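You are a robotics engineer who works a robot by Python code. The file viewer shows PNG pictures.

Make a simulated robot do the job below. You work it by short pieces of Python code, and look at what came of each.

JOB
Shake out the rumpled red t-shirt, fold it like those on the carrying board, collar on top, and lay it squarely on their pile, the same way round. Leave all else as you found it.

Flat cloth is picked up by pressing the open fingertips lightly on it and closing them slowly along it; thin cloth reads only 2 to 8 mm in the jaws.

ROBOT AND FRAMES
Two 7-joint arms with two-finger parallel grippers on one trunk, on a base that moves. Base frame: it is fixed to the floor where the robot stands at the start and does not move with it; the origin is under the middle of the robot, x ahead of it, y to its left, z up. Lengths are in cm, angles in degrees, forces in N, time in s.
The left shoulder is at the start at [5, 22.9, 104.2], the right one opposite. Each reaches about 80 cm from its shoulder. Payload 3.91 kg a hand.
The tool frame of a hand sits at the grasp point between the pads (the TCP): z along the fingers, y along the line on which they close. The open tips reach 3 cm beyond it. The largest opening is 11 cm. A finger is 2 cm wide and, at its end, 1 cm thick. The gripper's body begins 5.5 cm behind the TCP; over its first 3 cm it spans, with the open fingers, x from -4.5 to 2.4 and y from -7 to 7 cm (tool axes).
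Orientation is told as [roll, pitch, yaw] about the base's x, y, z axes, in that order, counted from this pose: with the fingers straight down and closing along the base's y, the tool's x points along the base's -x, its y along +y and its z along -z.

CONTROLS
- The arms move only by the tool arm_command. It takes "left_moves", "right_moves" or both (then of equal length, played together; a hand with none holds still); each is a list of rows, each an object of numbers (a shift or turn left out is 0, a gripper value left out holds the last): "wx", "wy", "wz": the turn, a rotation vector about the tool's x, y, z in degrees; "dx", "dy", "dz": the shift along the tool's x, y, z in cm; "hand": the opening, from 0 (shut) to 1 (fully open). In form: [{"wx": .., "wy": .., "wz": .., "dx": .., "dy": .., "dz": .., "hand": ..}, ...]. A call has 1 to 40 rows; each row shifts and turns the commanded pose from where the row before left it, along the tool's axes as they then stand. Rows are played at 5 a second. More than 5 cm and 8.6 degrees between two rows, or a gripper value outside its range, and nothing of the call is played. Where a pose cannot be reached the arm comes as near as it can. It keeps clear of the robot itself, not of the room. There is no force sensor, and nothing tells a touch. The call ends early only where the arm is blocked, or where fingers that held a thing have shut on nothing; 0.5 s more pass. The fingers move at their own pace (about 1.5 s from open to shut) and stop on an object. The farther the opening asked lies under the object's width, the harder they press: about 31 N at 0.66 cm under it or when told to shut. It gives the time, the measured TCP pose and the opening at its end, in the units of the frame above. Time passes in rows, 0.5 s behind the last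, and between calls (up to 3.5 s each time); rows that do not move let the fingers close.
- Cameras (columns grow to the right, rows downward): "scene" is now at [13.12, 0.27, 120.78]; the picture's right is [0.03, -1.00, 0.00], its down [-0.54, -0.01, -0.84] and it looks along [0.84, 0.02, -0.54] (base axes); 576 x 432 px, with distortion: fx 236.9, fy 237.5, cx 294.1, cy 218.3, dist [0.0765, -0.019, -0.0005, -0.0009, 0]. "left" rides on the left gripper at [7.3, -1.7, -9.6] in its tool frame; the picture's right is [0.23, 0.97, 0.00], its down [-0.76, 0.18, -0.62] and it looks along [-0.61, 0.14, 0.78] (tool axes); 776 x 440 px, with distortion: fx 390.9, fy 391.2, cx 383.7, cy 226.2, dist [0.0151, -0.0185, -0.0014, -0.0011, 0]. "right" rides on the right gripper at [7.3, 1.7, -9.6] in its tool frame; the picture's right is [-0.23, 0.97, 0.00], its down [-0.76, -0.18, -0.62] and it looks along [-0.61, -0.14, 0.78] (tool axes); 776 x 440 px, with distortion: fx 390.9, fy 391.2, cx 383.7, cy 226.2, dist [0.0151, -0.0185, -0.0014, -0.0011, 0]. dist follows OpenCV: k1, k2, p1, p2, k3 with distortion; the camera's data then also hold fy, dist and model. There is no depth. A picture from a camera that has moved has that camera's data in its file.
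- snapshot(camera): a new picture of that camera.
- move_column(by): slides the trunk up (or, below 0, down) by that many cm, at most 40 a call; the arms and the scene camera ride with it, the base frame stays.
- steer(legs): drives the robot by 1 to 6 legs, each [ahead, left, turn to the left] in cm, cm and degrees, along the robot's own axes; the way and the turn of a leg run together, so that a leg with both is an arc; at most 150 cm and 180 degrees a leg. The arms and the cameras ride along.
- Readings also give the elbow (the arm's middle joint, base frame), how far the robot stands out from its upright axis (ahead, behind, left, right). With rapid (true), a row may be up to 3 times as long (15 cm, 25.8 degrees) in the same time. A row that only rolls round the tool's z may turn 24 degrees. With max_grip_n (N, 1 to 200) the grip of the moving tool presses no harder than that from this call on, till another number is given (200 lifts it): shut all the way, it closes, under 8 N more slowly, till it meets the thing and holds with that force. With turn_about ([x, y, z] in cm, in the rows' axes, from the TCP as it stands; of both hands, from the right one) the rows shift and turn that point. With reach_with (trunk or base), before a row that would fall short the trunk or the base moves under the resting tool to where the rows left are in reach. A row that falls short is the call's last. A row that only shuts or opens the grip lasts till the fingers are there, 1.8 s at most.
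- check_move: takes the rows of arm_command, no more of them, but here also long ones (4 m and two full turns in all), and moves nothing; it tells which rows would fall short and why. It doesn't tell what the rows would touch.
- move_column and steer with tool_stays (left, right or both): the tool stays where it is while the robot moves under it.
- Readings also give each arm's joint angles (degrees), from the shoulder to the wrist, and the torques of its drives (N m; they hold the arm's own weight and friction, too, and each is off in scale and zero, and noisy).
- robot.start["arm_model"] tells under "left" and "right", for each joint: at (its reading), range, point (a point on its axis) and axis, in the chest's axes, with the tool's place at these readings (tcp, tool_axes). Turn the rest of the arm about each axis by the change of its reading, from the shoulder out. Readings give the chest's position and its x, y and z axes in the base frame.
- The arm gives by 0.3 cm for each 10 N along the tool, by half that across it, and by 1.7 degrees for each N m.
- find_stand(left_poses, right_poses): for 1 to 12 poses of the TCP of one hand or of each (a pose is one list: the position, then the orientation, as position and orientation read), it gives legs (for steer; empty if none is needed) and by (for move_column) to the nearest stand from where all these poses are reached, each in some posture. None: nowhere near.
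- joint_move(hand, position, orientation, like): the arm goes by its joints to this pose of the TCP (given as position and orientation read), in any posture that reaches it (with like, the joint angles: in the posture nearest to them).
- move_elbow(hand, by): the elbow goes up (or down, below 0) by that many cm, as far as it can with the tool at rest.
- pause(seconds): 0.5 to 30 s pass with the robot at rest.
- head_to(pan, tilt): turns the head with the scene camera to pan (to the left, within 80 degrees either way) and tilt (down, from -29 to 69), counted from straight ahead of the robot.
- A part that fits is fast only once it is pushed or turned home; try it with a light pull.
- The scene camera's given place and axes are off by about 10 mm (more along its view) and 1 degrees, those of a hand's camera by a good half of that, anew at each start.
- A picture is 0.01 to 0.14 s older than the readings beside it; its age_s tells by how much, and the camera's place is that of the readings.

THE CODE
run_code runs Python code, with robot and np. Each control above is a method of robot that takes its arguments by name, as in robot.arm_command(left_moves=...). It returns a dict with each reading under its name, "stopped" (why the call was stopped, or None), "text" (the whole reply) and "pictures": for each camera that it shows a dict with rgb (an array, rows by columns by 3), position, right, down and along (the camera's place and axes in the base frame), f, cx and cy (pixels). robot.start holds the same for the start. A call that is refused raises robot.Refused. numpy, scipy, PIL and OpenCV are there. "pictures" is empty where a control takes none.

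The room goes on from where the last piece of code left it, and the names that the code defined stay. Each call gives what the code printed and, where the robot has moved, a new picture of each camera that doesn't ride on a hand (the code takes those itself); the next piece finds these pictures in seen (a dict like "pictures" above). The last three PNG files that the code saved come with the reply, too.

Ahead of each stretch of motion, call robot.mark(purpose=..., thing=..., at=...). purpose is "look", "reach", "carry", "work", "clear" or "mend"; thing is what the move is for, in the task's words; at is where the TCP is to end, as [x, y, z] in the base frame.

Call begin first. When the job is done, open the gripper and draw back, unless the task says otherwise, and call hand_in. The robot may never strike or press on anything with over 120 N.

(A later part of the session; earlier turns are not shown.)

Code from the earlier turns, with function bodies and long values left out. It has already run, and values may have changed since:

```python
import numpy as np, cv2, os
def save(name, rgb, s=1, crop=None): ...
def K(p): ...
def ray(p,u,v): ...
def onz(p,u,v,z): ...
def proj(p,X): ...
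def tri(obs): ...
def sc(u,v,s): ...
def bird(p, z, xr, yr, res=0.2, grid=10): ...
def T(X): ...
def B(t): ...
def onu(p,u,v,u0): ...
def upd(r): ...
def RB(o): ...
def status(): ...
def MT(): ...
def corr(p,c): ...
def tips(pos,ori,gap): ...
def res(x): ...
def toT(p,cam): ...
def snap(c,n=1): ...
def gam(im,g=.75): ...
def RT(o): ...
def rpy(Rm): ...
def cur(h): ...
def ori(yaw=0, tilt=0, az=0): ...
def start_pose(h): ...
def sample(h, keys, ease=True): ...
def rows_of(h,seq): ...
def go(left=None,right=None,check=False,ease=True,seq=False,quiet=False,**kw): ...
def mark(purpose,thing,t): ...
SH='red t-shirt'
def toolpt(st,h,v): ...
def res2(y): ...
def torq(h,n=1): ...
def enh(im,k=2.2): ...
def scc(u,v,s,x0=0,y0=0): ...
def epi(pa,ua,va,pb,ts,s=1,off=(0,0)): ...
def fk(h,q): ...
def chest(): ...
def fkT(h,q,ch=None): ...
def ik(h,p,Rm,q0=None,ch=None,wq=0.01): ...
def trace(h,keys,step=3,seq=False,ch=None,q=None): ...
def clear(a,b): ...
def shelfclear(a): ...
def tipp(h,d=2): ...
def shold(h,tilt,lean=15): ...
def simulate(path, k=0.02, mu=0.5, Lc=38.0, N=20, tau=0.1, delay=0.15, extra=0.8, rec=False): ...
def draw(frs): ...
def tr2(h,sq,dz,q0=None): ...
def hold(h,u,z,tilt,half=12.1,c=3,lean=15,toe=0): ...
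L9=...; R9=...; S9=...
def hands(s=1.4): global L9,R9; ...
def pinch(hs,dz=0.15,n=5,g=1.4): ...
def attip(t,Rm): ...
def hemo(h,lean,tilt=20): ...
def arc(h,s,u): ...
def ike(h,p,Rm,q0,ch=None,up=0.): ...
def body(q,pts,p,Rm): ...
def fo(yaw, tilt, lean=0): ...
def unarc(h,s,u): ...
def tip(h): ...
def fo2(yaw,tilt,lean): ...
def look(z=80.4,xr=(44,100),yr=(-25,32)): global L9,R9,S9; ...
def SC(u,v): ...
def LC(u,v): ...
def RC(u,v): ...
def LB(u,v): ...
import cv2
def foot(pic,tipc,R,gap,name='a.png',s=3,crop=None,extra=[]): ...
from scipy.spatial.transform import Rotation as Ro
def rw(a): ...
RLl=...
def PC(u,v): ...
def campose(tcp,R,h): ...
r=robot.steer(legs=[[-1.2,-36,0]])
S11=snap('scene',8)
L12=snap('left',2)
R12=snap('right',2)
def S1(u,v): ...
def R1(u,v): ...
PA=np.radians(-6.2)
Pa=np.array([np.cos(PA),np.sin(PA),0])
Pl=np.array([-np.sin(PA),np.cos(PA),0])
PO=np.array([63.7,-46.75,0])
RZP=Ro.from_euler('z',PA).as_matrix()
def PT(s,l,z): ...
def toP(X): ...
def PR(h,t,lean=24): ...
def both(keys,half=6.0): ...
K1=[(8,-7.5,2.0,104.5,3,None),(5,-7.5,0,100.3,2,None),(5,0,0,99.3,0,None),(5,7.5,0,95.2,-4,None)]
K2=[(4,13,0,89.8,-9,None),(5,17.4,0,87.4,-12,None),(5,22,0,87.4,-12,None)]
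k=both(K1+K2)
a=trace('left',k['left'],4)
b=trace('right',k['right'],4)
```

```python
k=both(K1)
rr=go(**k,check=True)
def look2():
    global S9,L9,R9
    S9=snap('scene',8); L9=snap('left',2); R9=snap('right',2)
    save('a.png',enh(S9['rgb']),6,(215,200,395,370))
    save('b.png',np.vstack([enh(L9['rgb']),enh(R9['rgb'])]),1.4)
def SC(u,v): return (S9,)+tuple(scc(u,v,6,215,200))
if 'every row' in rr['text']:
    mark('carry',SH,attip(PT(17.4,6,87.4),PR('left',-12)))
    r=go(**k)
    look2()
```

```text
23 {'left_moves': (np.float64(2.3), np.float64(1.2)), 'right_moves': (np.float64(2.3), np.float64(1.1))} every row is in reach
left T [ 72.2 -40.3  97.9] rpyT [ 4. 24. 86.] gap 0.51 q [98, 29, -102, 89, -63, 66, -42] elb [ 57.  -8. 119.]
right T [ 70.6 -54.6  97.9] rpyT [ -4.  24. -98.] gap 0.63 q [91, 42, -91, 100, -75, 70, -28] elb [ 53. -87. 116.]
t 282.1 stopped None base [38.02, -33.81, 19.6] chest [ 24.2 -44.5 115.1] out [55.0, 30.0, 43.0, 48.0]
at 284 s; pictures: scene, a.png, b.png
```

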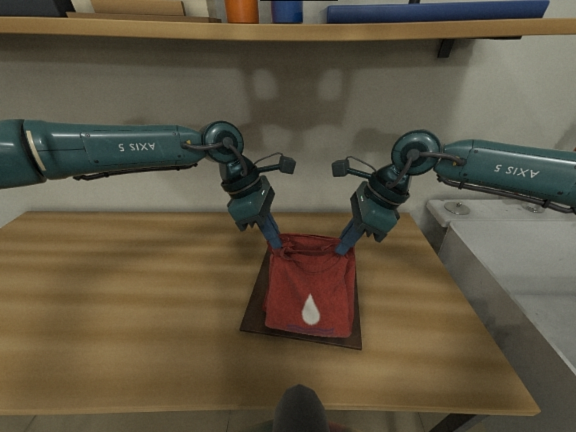

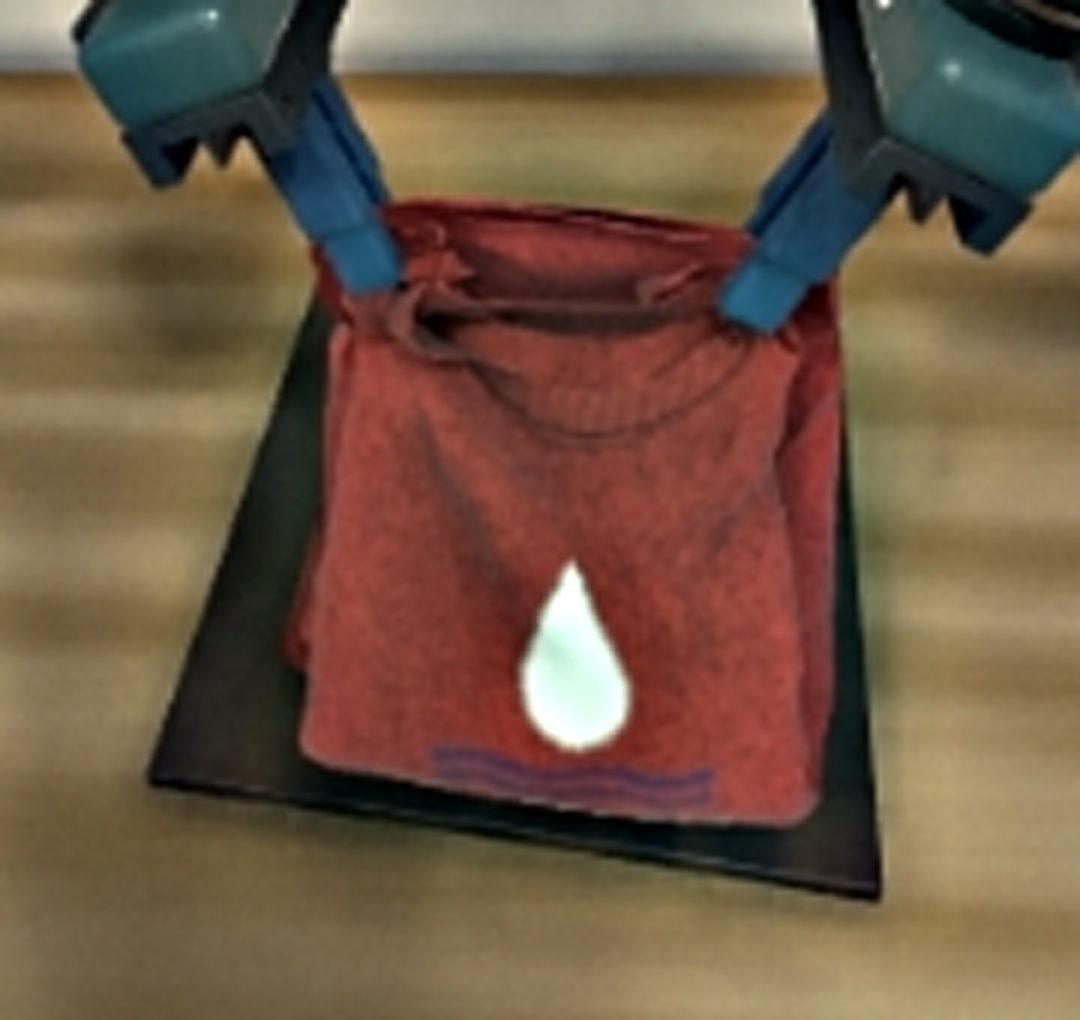

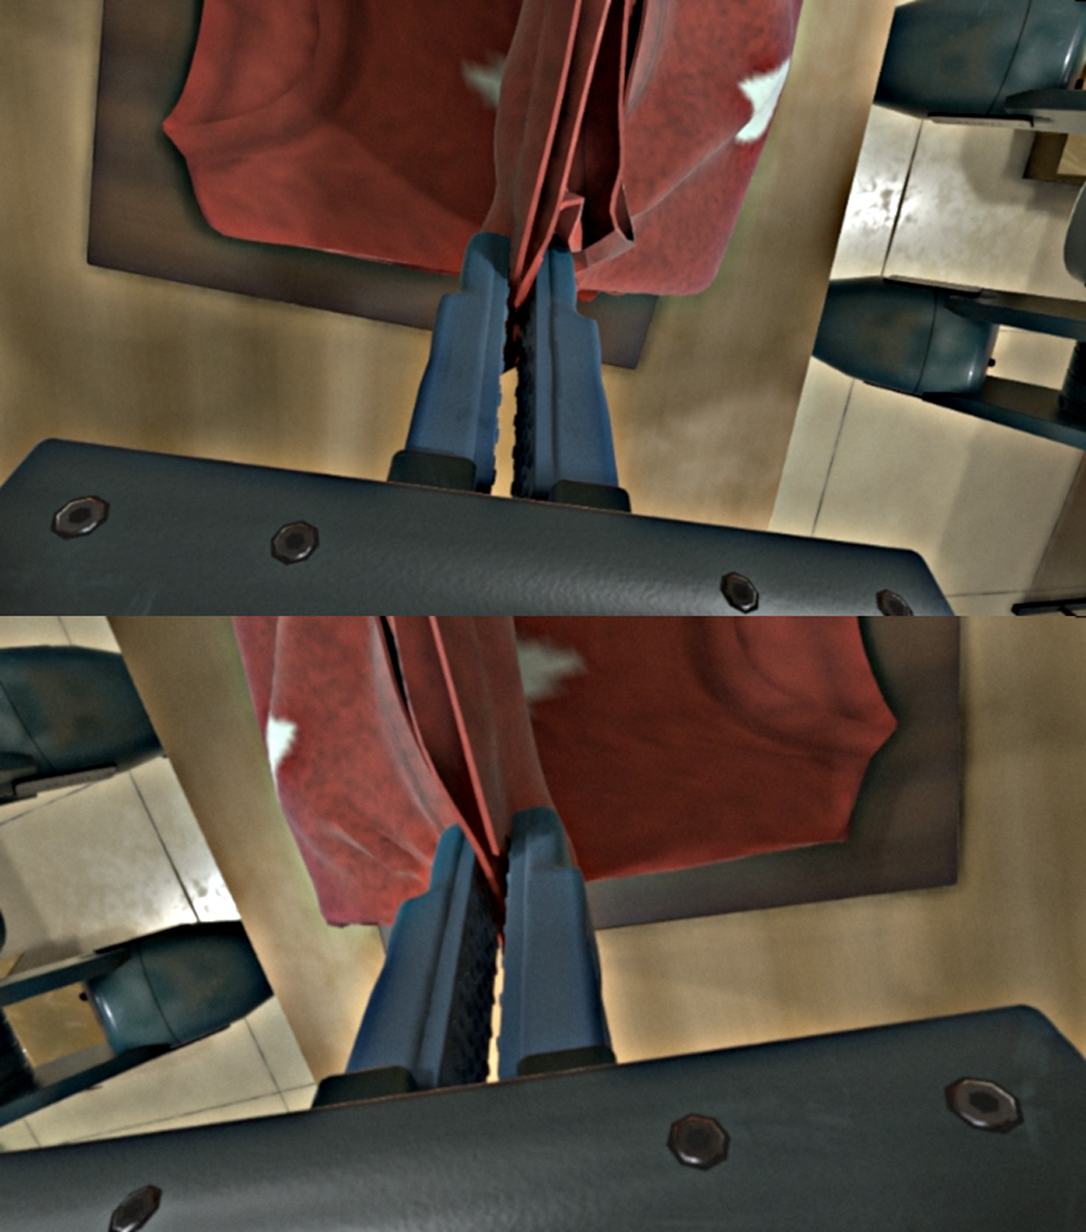

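```python
for nm,o in (('NL',[SC(305,755),LB(712,290)]),('NR',[SC(815,818),RC(328,923)]),('flame',[SC(572,560),LB(737,80),RC(295,738)]),('flame2',[SC(572,560),LB(737,80)])):
    X,e=tri(o); print(nm,toP(X),e)
print('pile cL',toP(onz(*LB(163,127),82.87)),'cR',toP(onz(*RC(897,721),82.85)),'FL',toP(onz(*LB(218,236),83.8)),'FR',toP(onz(*RC(847,839),84.0)))
print('before',toP([86.33,-44.41,82.87]),toP([85.23,-54.74,82.81]),toP([83.83,-40.09,83.83]),toP([81.71,-57.53,84.08]),toP([64.63,-38.2,84.17]),toP([62.81,-55.3,84]),toP([73.6,-47.7,84]))
print(toP(tip('left')),toP(tip('right')))
```

```text
NL [-3.91  7.13 84.88] [0.27, 0.27]
NR [-4.09 -8.47 85.03] [0.15, 0.15]
flame [ 0.34 -1.03 90.43] [0.35, 0.27, 0.21]
flame2 [ 0.45 -0.96 90.35] [0.29, 0.29]
pile cL [21.77  4.67 82.87] cR [21.64 -4.74 82.85] FL [19.    8.72 83.8 ] FR [19.07 -8.92 84.  ]
before [22.24  4.77 82.87] [22.27 -5.62 82.81] [19.29  8.8  83.83] [19.07 -8.77 84.08] [ 0.    8.6  84.17] [ 4.0e-02 -8.6e+00  8.4e+01] [ 9.94  0.12 84.  ]
[ 7.53  6.07 95.18] [ 7.47 -5.83 95.18]
at 284 s; pictures: none, as the robot has not moved
```

```python
k=both([(5,12.8,0.4,91.3,-8,None),(6,17.6,0.6,87.5,-11,None)])
rr=go(**k,check=True)
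if 'every row' in rr['text']:
    r=go(**k)
    look2()
```

```text
11 {'left_moves': (np.float64(1.8), np.float64(0.8)), 'right_moves': (np.float64(1.8), np.float64(0.8))} every row is in reach
left T [ 82.6 -41.   90.3] rpyT [12. 24. 89.] gap 0.51 q [85, 6, -100, 37, -58, 80, -68] elb [ 60. -20. 112.]
right T [ 81.  -55.3  90.3] rpyT [ -12.   24. -101.] gap 0.63 q [82, 25, -90, 59, -69, 76, -52] elb [ 58. -79. 111.]
t 286.3 stopped None base [38.02, -33.81, 19.6] chest [ 24.2 -44.5 115.1] out [68.0, 30.0, 31.0, 40.0]
at 289 s; pictures: scene, a.png, b.png
```

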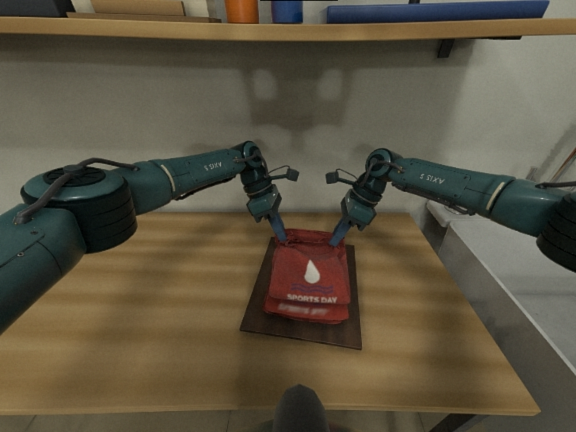

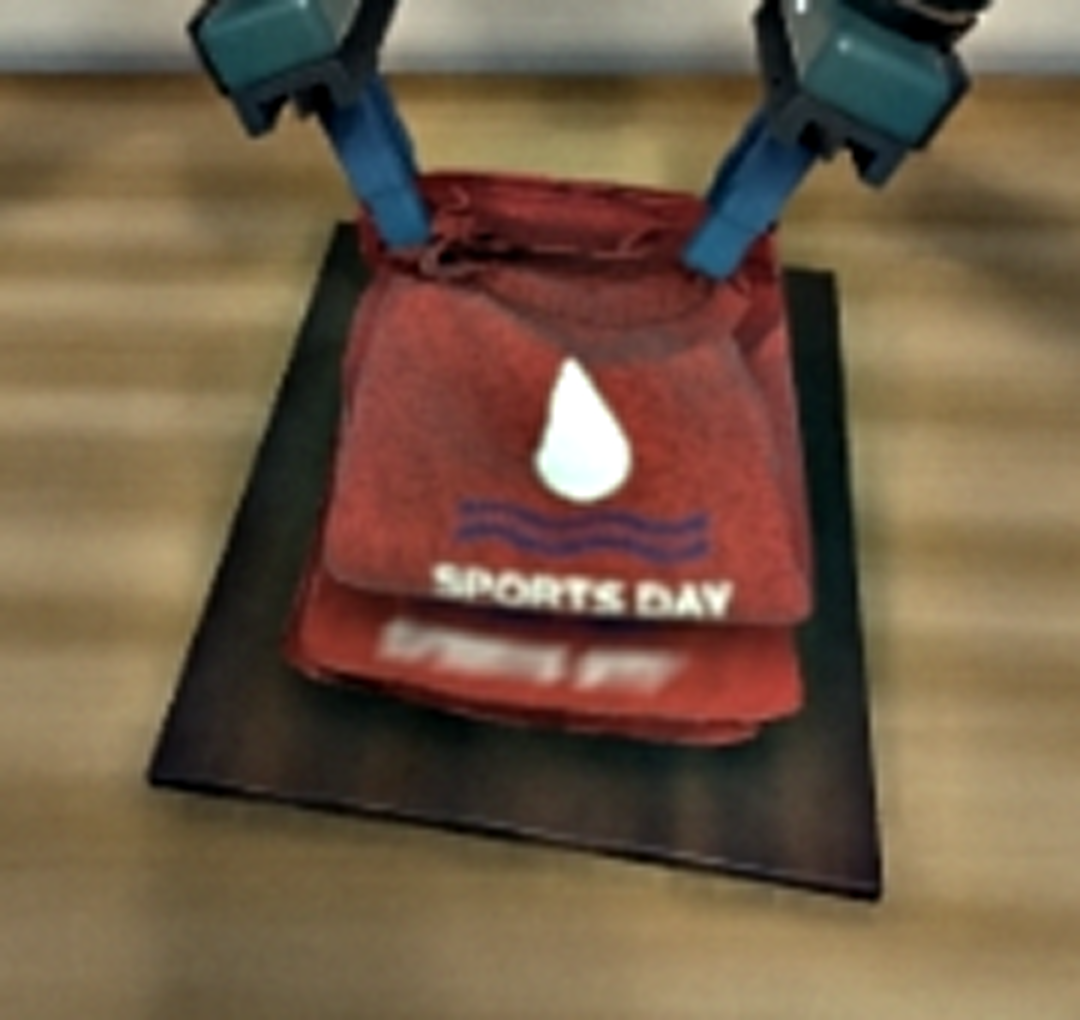

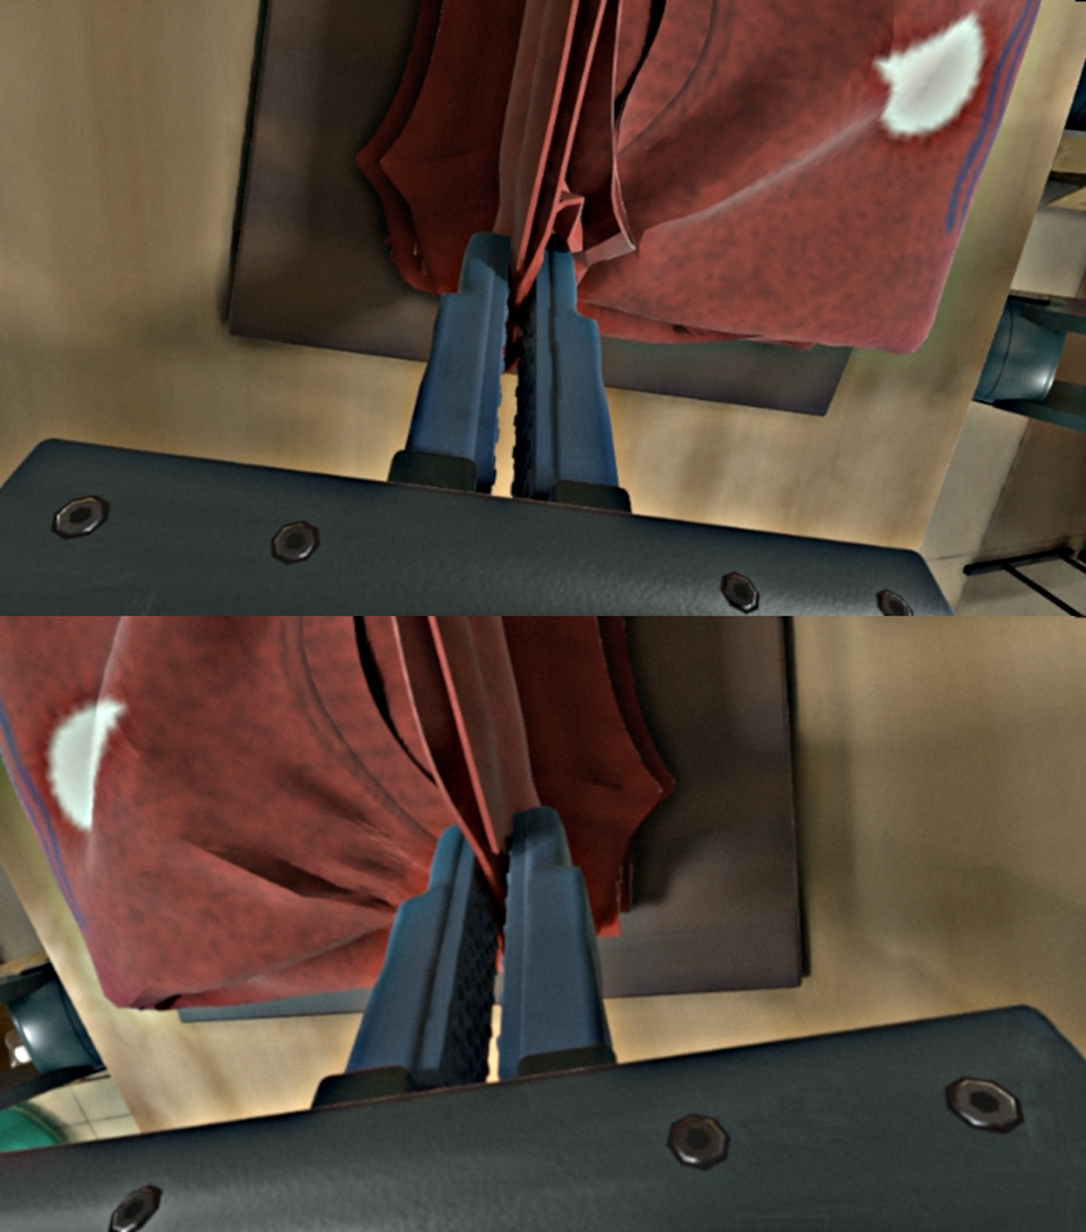

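```python
for nm,o in (('NL',[SC(328,575),LB(915,348)]),('NR',[SC(808,615),RC(117,1005)]),('flame',[SC(570,358),LB(876,63),RC(126,708)]),('waveL',[SC(455,538),LB(948,230)]),('waveR',[SC(710,548),RC(82,925)]),('collar tip L',[SC(428,268),LB(634,249)])):
    X,e=tri(o); print(nm,toP(X),e)
print('pile NL,NR',toP(onz(*SC(300,650),84.1)),toP(onz(*SC(803,705),84.0)))
for z in (85.5,86.5,87.5):
    print(z,[toP(onz(*SC(*p),z))[:2].tolist() for p in((335,580),(570,612),(800,622),(345,370),(360,300),(803,460),(780,280),(745,370))])
print('pile cL',toP(onz(*LB(381,163),82.87)),'cR',toP(onz(*RC(661,792),82.85)))
print(toP(tip('left')),toP(tip('right')))
```

```text
NL [ 1.27  7.41 86.81] [0.18, 0.18]
NR [ 1.6  -8.43 86.89] [0.17, 0.17]
flame [ 9.81 -0.28 89.38] [0.2, 0.23, 0.07]
waveL [ 2.78  3.11 87.49] [0.28, 0.28]
waveR [ 3.09 -5.24 87.89] [0.08, 0.08]
collar tip L [14.81  5.71 88.44] [0.32, 0.32]
pile NL,NR [ 0.09  8.5  84.1 ] [ 0.16 -8.72 84.  ]
85.5 [[2.0, 7.56], [1.68, -0.74], [2.26, -8.57], [11.58, 9.05], [15.55, 9.15], [9.18, -9.16], [18.87, -8.84], [13.47, -7.14]]
86.5 [[1.34, 7.37], [1.03, -0.74], [1.59, -8.39], [10.7, 8.82], [14.58, 8.92], [8.35, -8.97], [17.82, -8.65], [12.55, -7.0]]
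87.5 [[0.68, 7.18], [0.38, -0.74], [0.93, -8.21], [9.82, 8.6], [13.61, 8.7], [7.53, -8.78], [16.78, -8.47], [11.62, -6.85]]
pile cL [21.48  4.68 82.87] cR [21.19 -4.85 82.85]
[17.61  6.57 87.58] [17.64 -5.41 87.6 ]
at 289 s; pictures: none, as the robot has not moved
```

```python
k=both([(4,18.6,0.6,87.5,-8,2.5),(5,22.6,0.6,87.5,4,None),(4,21.5,0.6,93.0,8,None)])
rr=go(**k,check=True)
if 'every row' in rr['text']:
    mark('clear',SH,k['left'][-1][1])
    r=go(**k)
    look2()
```

```text
13 {'left_moves': (np.float64(1.9), np.float64(2.4)), 'right_moves': (np.float64(1.9), np.float64(2.4))} every row is in reach
left T [ 85.6 -41.2  95.7] rpyT [-9. 23. 80.] gap 2.55 q [93, 14, -101, 54, -64, 64, -63] elb [ 60. -16. 116.]
right T [ 83.9 -55.7  95.7] rpyT [  9.  24. -93.] gap 2.55 q [88, 30, -90, 72, -80, 65, -47] elb [ 57. -81. 114.]
t 292.4 stopped None base [38.02, -33.81, 19.6] chest [ 24.2 -44.5 115.3] out [67.0, 30.0, 36.0, 43.0]
at 292 s; pictures: scene, a.png, b.png
```

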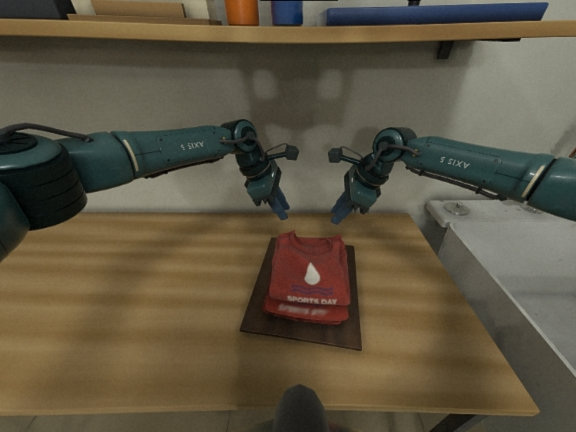

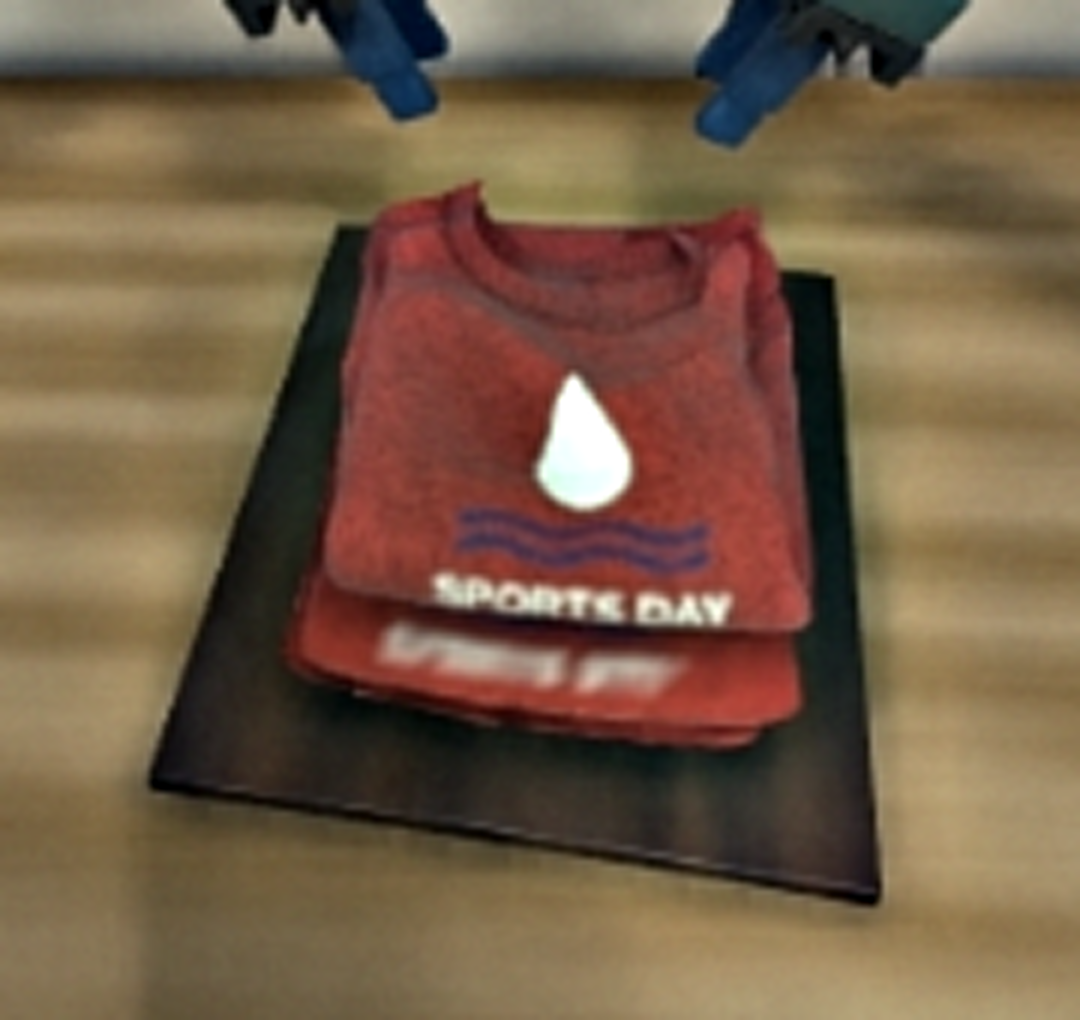

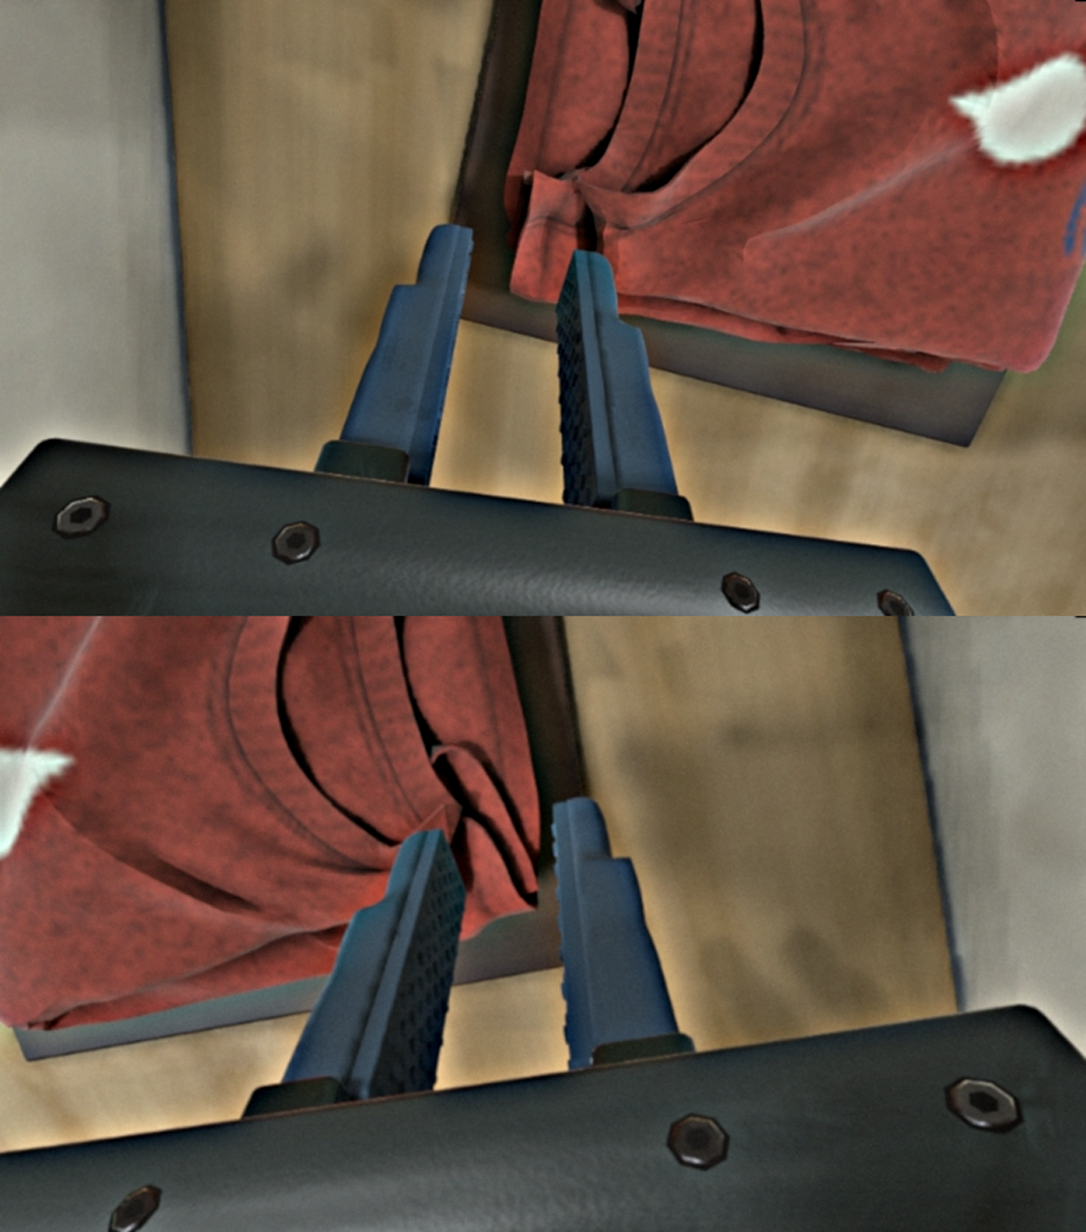

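```python
S9=snap('scene',14); L9=snap('left',4); R9=snap('right',4)
for nm,o in (('NL',[SC(328,580),LB(1040,368)]),('flame',[SC(573,372),LB(950,100),RC(76,762)]),('collar tip L',[SC(480,182),LB(579,171)]),('hem L',[SC(385,207),LB(512,291)]),('hem R',[SC(752,210),RC(537,906)]),('collar tip R',[SC(712,245),RC(445,805)]),('flap R',[SC(672,232),RC(436,748)]),('band',[SC(590,332),LB(825,20),RC(228,690)])):
    X,e=tri(o); print(nm,toP(X),e)
save('a.png',enh(S9['rgb']),10,(255,220,365,330))
save('b.png',enh(L9['rgb']),3,(340,0,776,300)); save('c.png',enh(R9['rgb']),3,(0,0,436,320))
```

```text
NL [ 1.26  7.38 86.79] [0.22, 0.22]
flame [ 9.64 -0.5  89.02] [0.28, 0.25, 0.04]
collar tip L [20.46  4.1  88.71] [0.41, 0.41]
hem L [22.07  9.03 85.25] [0.15, 0.15]
hem R [21.96 -7.79 86.96] [0.19, 0.19]
collar tip R [19.48 -4.82 86.99] [0.97, 0.97]
flap R [19.66 -3.04 87.54] [0.99, 0.99]
band [13.81 -0.8  88.14] [0.93, 1.58, 1.54]
at 292 s; pictures: a.png, b.png, c.png
```

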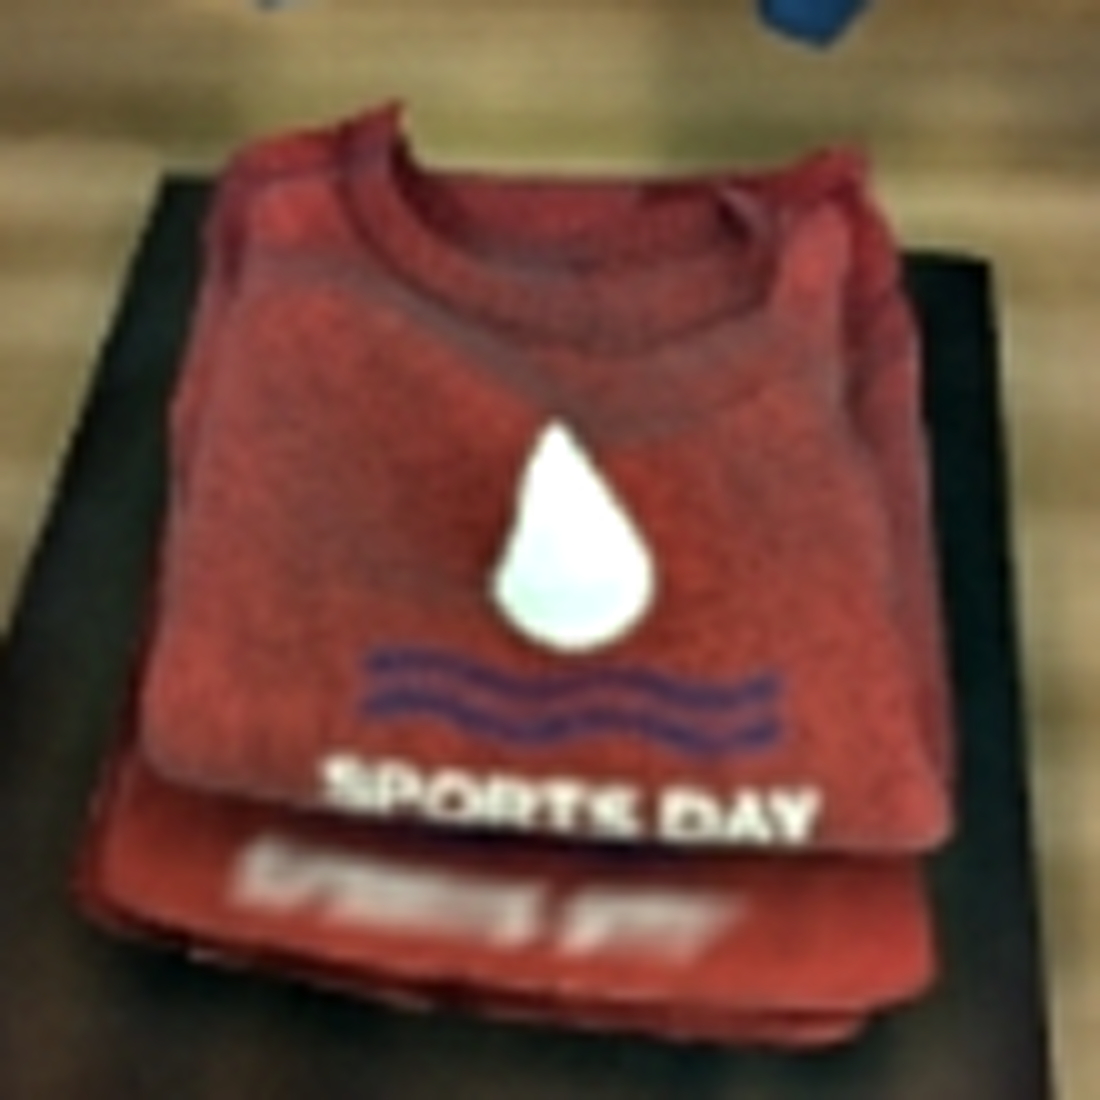

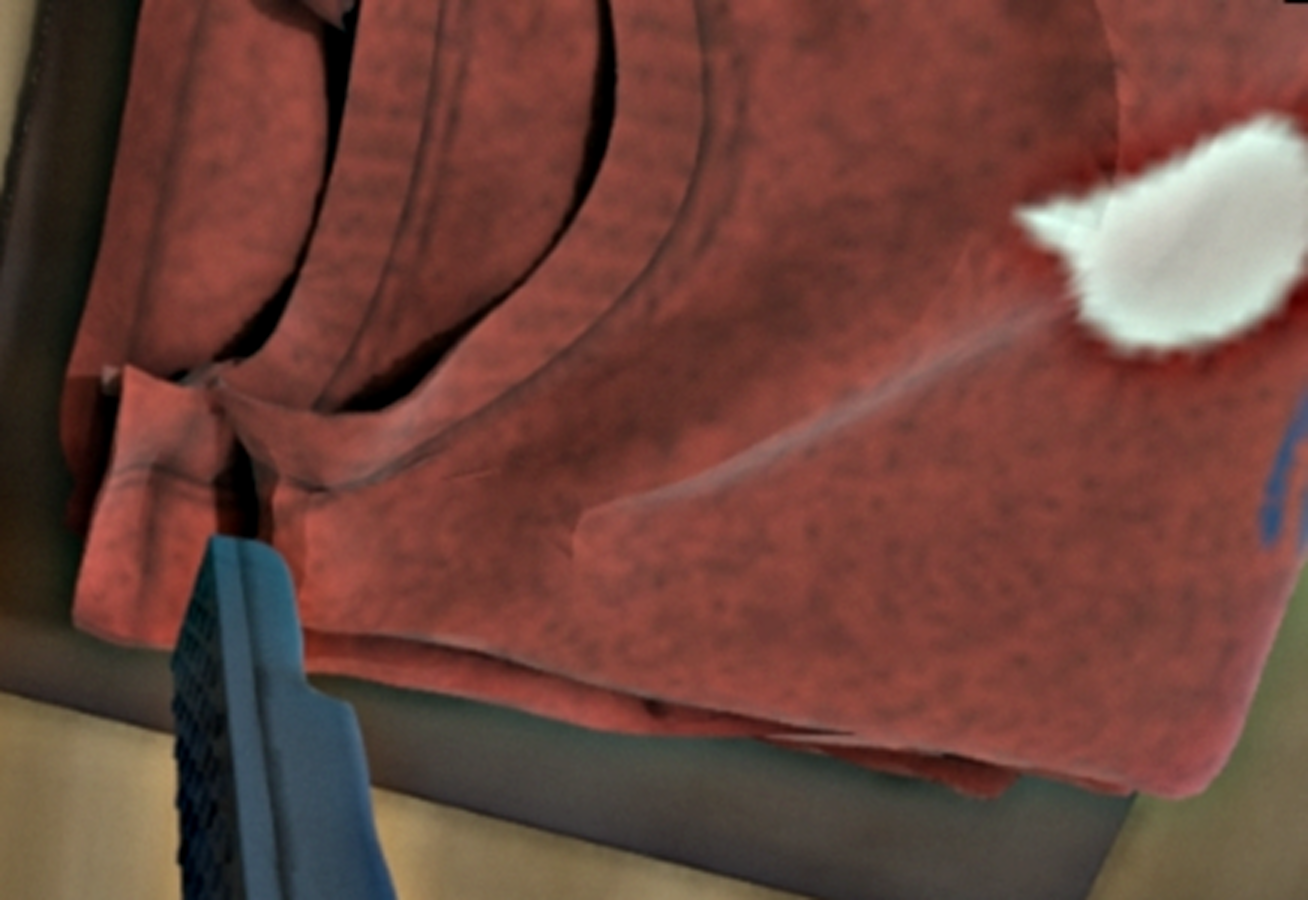

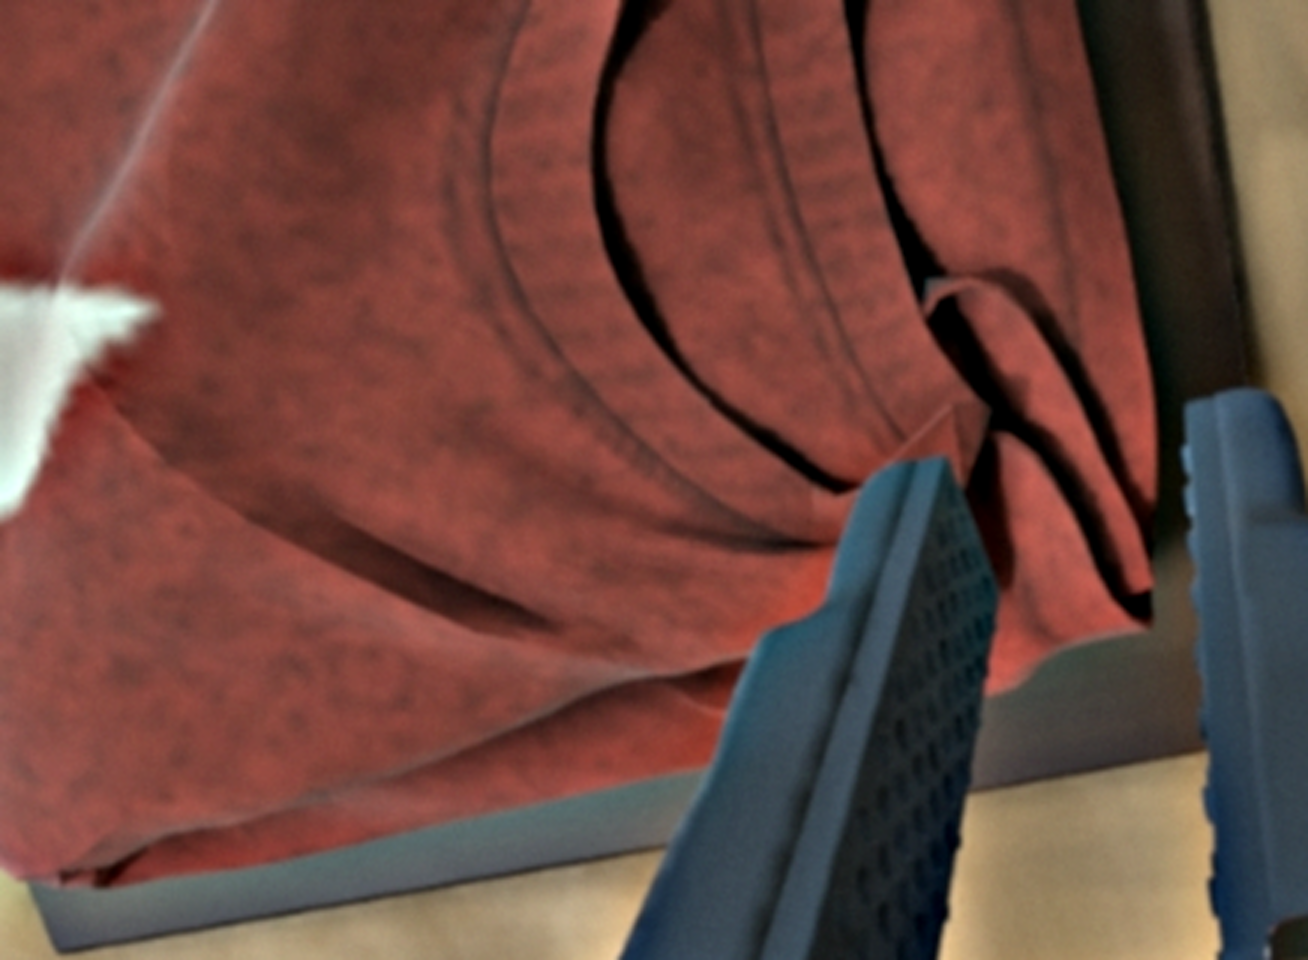

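```python
A_=lambda u,v:(S9,)+tuple(scc(u,v,10,255,220))
B_=lambda u,v:(L9,)+tuple(scc(u,v,3,340,0))
C_=lambda u,v:(R9,)+tuple(scc(u,v,3,0,0))
for nm,o in (('tip',[A_(555,418),B_(1012,213),C_(163,312)]),('tipLR',[B_(1012,213),C_(163,312)]),('wideL',[A_(494,585),B_(1150,350)]),('wideR',[A_(655,580),B_(1268,116)]),('wideR2',[A_(650,560),C_(10,518)]),('waveL',[A_(365,668),B_(1270,545)]),('collar seam L',[A_(338,160),B_(300,490)]),('tipL',[A_(398,100),B_(215,370)]),('flapR',[C_(930,283),B_(343,22)]),('ridge end',[A_(300,265),B_(590,520)]),('tipR',[A_(730,190),C_(952,405)])):
    X,e=tri(o); print(nm,toP(X),e)
# plane sweep in the strip both hand cameras see
def samp(p,X):
    q=proj(p,X.reshape(-1,3)).reshape(X.shape[0],X.shape[1],2).astype(np.float32)
    g=np.asarray(p['rgb']).astype(np.float32)[...,0]
    im=cv2.remap(g,q[...,0],q[...,1],cv2.INTER_LINEAR,borderValue=np.nan)
    return im
ss=np.arange(24,0,-0.06); ll=np.arange(10,-10,-0.06); Sg,Lg=np.meshgrid(ss,ll,indexing='ij')
best=np.full(Sg.shape,-1.);bz=np.zeros(Sg.shape)
for z in np.arange(84.5,90.5,0.08):
    X=PO+Sg[...,None]*Pa+Lg[...,None]*Pl+np.array([0,0,z])
    a=samp(L9,X); b=samp(R9,X); m=np.isfinite(a)&np.isfinite(b); a=np.nan_to_num(a); b=np.nan_to_num(b)
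    f=lambda x,s:cv2.GaussianBlur(x,(0,0),s)
    a=f(a,1)-f(a,6); b=f(b,1)-f(b,6)
    n=f(a*b,9)/np.sqrt(f(a*a,9)*f(b*b,9)+1e-6); n[cv2.erode(m.astype(np.uint8),np.ones((25,25)))==0]=-1
    u=n>best; best[u]=n[u]; bz[u]=z
for s in range(22,3,-1):
    i=np.argmin(abs(ss-s)); print(s,' '.join(('%5.1f'%bz[i,np.argmin(abs(ll-l))] if best[i,np.argmin(abs(ll-l))]>0.5 else '   . ') for l in (4,3,2,1,0,-1,-2,-3,-4)))
```

```text
tip [ 9.7  -0.5  89.04] [0.28, 0.26, 0.05]
tipLR [10.03 -0.63 89.54] [0.03, 0.03]
wideL [ 6.01  0.6  87.65] [0.24, 0.24]
wideR [ 6.07 -2.83 88.29] [0.22, 0.22]
wideR2 [ 6.19 -2.58 88.67] [0.1, 0.1]
waveL [ 3.23  3.1  88.08] [0.21, 0.21]
collar seam L [18.75  5.64 88.03] [0.33, 0.33]
tipL [20.54  4.17 88.76] [0.42, 0.42]
flapR [19.71 -1.95 86.82] [0.04, 0.04]
ridge end [14.17  5.53 88.69] [0.75, 0.75]
tipR [19.58 -4.07 87.32] [0.22, 0.22]
22    .     .     .     .   86.7    .     .     .     . 
21    .     .     .     .   86.5  86.6    .     .     . 
20    .     .     .   87.5    .   84.7    .     .     . 
19    .     .     .   88.0  89.2  84.9    .     .     . 
18    .     .     .     .     .     .     .     .     . 
17    .     .     .   88.3  88.7  87.2    .     .     . 
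16    .     .     .   88.4  88.8  88.3  86.8    .     . 
15    .     .     .   88.4  88.8  88.3  86.5    .     . 
14    .     .     .   88.6  88.7  88.3  86.3    .     . 
13    .     .     .   88.7  88.7  88.5    .     .     . 
12    .     .     .   89.0  88.9  88.7    .     .     . 
11    .     .     .   89.5  89.7  89.8    .     .     . 
10    .     .     .   89.1  89.7  89.8  89.8    .     . 
9    .     .     .     .     .   89.8  89.8    .     . 
8    .     .     .     .     .     .     .     .     . 
7    .     .     .     .     .     .     .     .     . 
6    .     .     .     .     .     .     .     .     . 
5    .     .     .     .     .     .     .     .     . 
4    .     .     .     .     .     .     .     .     .
at 292 s; pictures: none, as the robot has not moved
```

```python
def both2(keys,lean=28):
    o={}
    for h,sg in(('left',1),('right',-1)):
        o[h]=[(n,attip(PT(s,0.15+sg*hw,z),PR(h,t,lean)),PR(h,t,lean),g) for n,s,hw,z,t,g in keys]
    return o
k=both2([(4,17.3,4.4,90.3,15,None),(3,17.2,4.3,87.65,15,None),(4,19.0,5.1,87.6,15,None)])
R=PR('left',15,28); c=PT(17.2,4.45,87.65)
print([toP(c+R[:,1]*sg*g+R[:,0]*b).tolist() for sg in(1,-1) for g in (1.27,2.27) for b in (1,-1)])
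rr=go(**k,check=True)
if 'every row' in rr['text']:
    mark('work',SH,k['left'][-1][1])
    r=go(**k)
    look2()
```

```text
[[15.85, 3.57, 87.77], [16.09, 5.33, 86.87], [14.89, 3.57, 87.52], [15.13, 5.33, 86.61], [18.31, 3.57, 88.43], [18.55, 5.33, 87.53], [19.27, 3.57, 88.69], [19.51, 5.33, 87.78]]
11 {'left_moves': (np.float64(1.9), np.float64(2.1)), 'right_moves': (np.float64(1.8), np.float64(2.1))} every row is in reach
left T [ 82.6 -42.2  90.2] rpyT [-17.  27.  76.] gap 2.55 q [88, 22, -104, 71, -73, 47, -58] elb [ 59. -12. 114.]
right T [ 81.3 -55.1  90.1] rpyT [ 17.  27. -89.] gap 2.55 q [82, 36, -94, 85, -90, 50, -41] elb [ 55. -84. 112.]
t 294.8 stopped None base [38.02, -33.81, 19.6] chest [ 24.2 -44.5 115.2] out [63.0, 30.0, 40.0, 46.0]
at 295 s; pictures: scene, a.png, b.png
```

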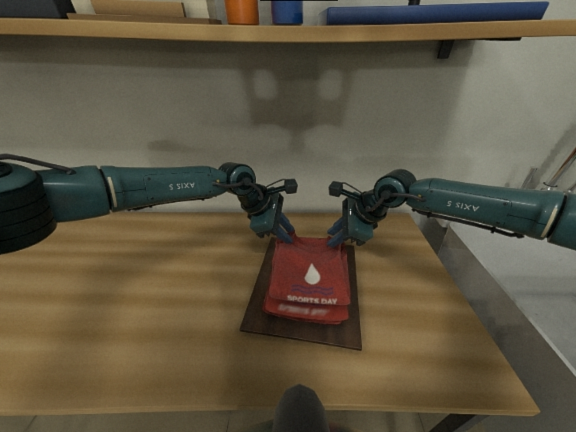

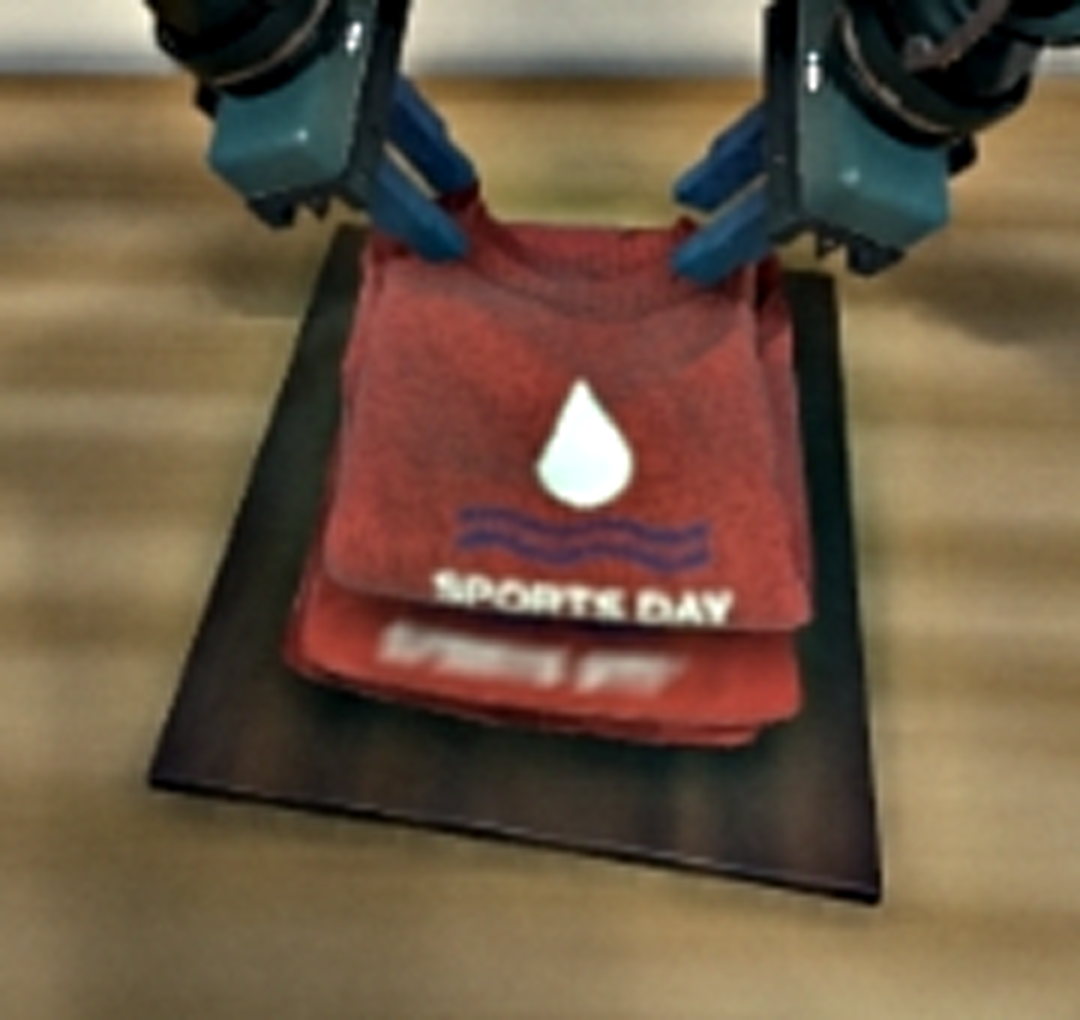

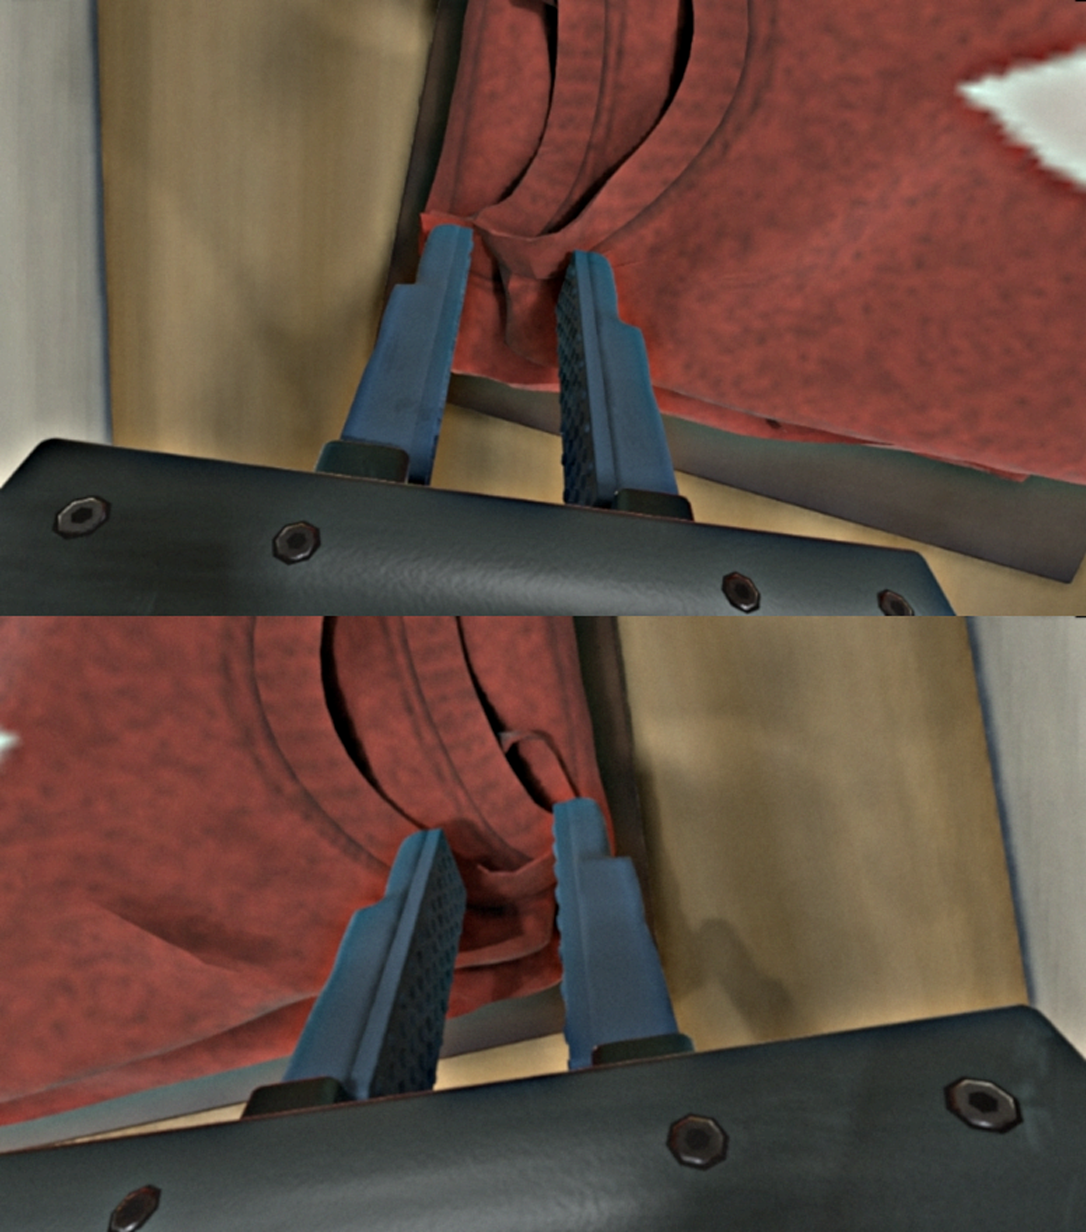

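```python
X,e=tri([SC(581,378),LB(957,90),RC(20,741)]); print('drop tip',toP(X),e)
k=both2([(3,20.6,5.9,87.6,15,None),(3,22.6,6.5,88.0,17,None),(5,19.0,7.5,96.0,17,None)])
rr=go(**k,check=True)
if 'every row' in rr['text']:
    mark('work',SH,k['left'][-1][1])
    r=go(**k)
    look2()
```

```text
drop tip [ 9.98 -0.72 88.26] [0.18, 0.15, 0.03]
11 {'left_moves': (np.float64(2.6), np.float64(0.7)), 'right_moves': (np.float64(2.6), np.float64(0.7))} every row is in reach
left T [ 82.9 -39.6  98.5] rpyT [-19.  27.  75.] gap 2.55 q [96, 27, -101, 76, -69, 53, -58] elb [ 58.  -9. 118.]
right T [ 80.8 -57.4  98.5] rpyT [ 20.  27. -87.] gap 2.55 q [90, 42, -92, 91, -85, 56, -41] elb [ 53. -87. 115.]
t 297.5 stopped None base [38.02, -33.81, 19.6] chest [ 24.2 -44.5 115.2] out [63.0, 30.0, 42.0, 48.0]
at 297 s; pictures: scene, a.png, b.png
```

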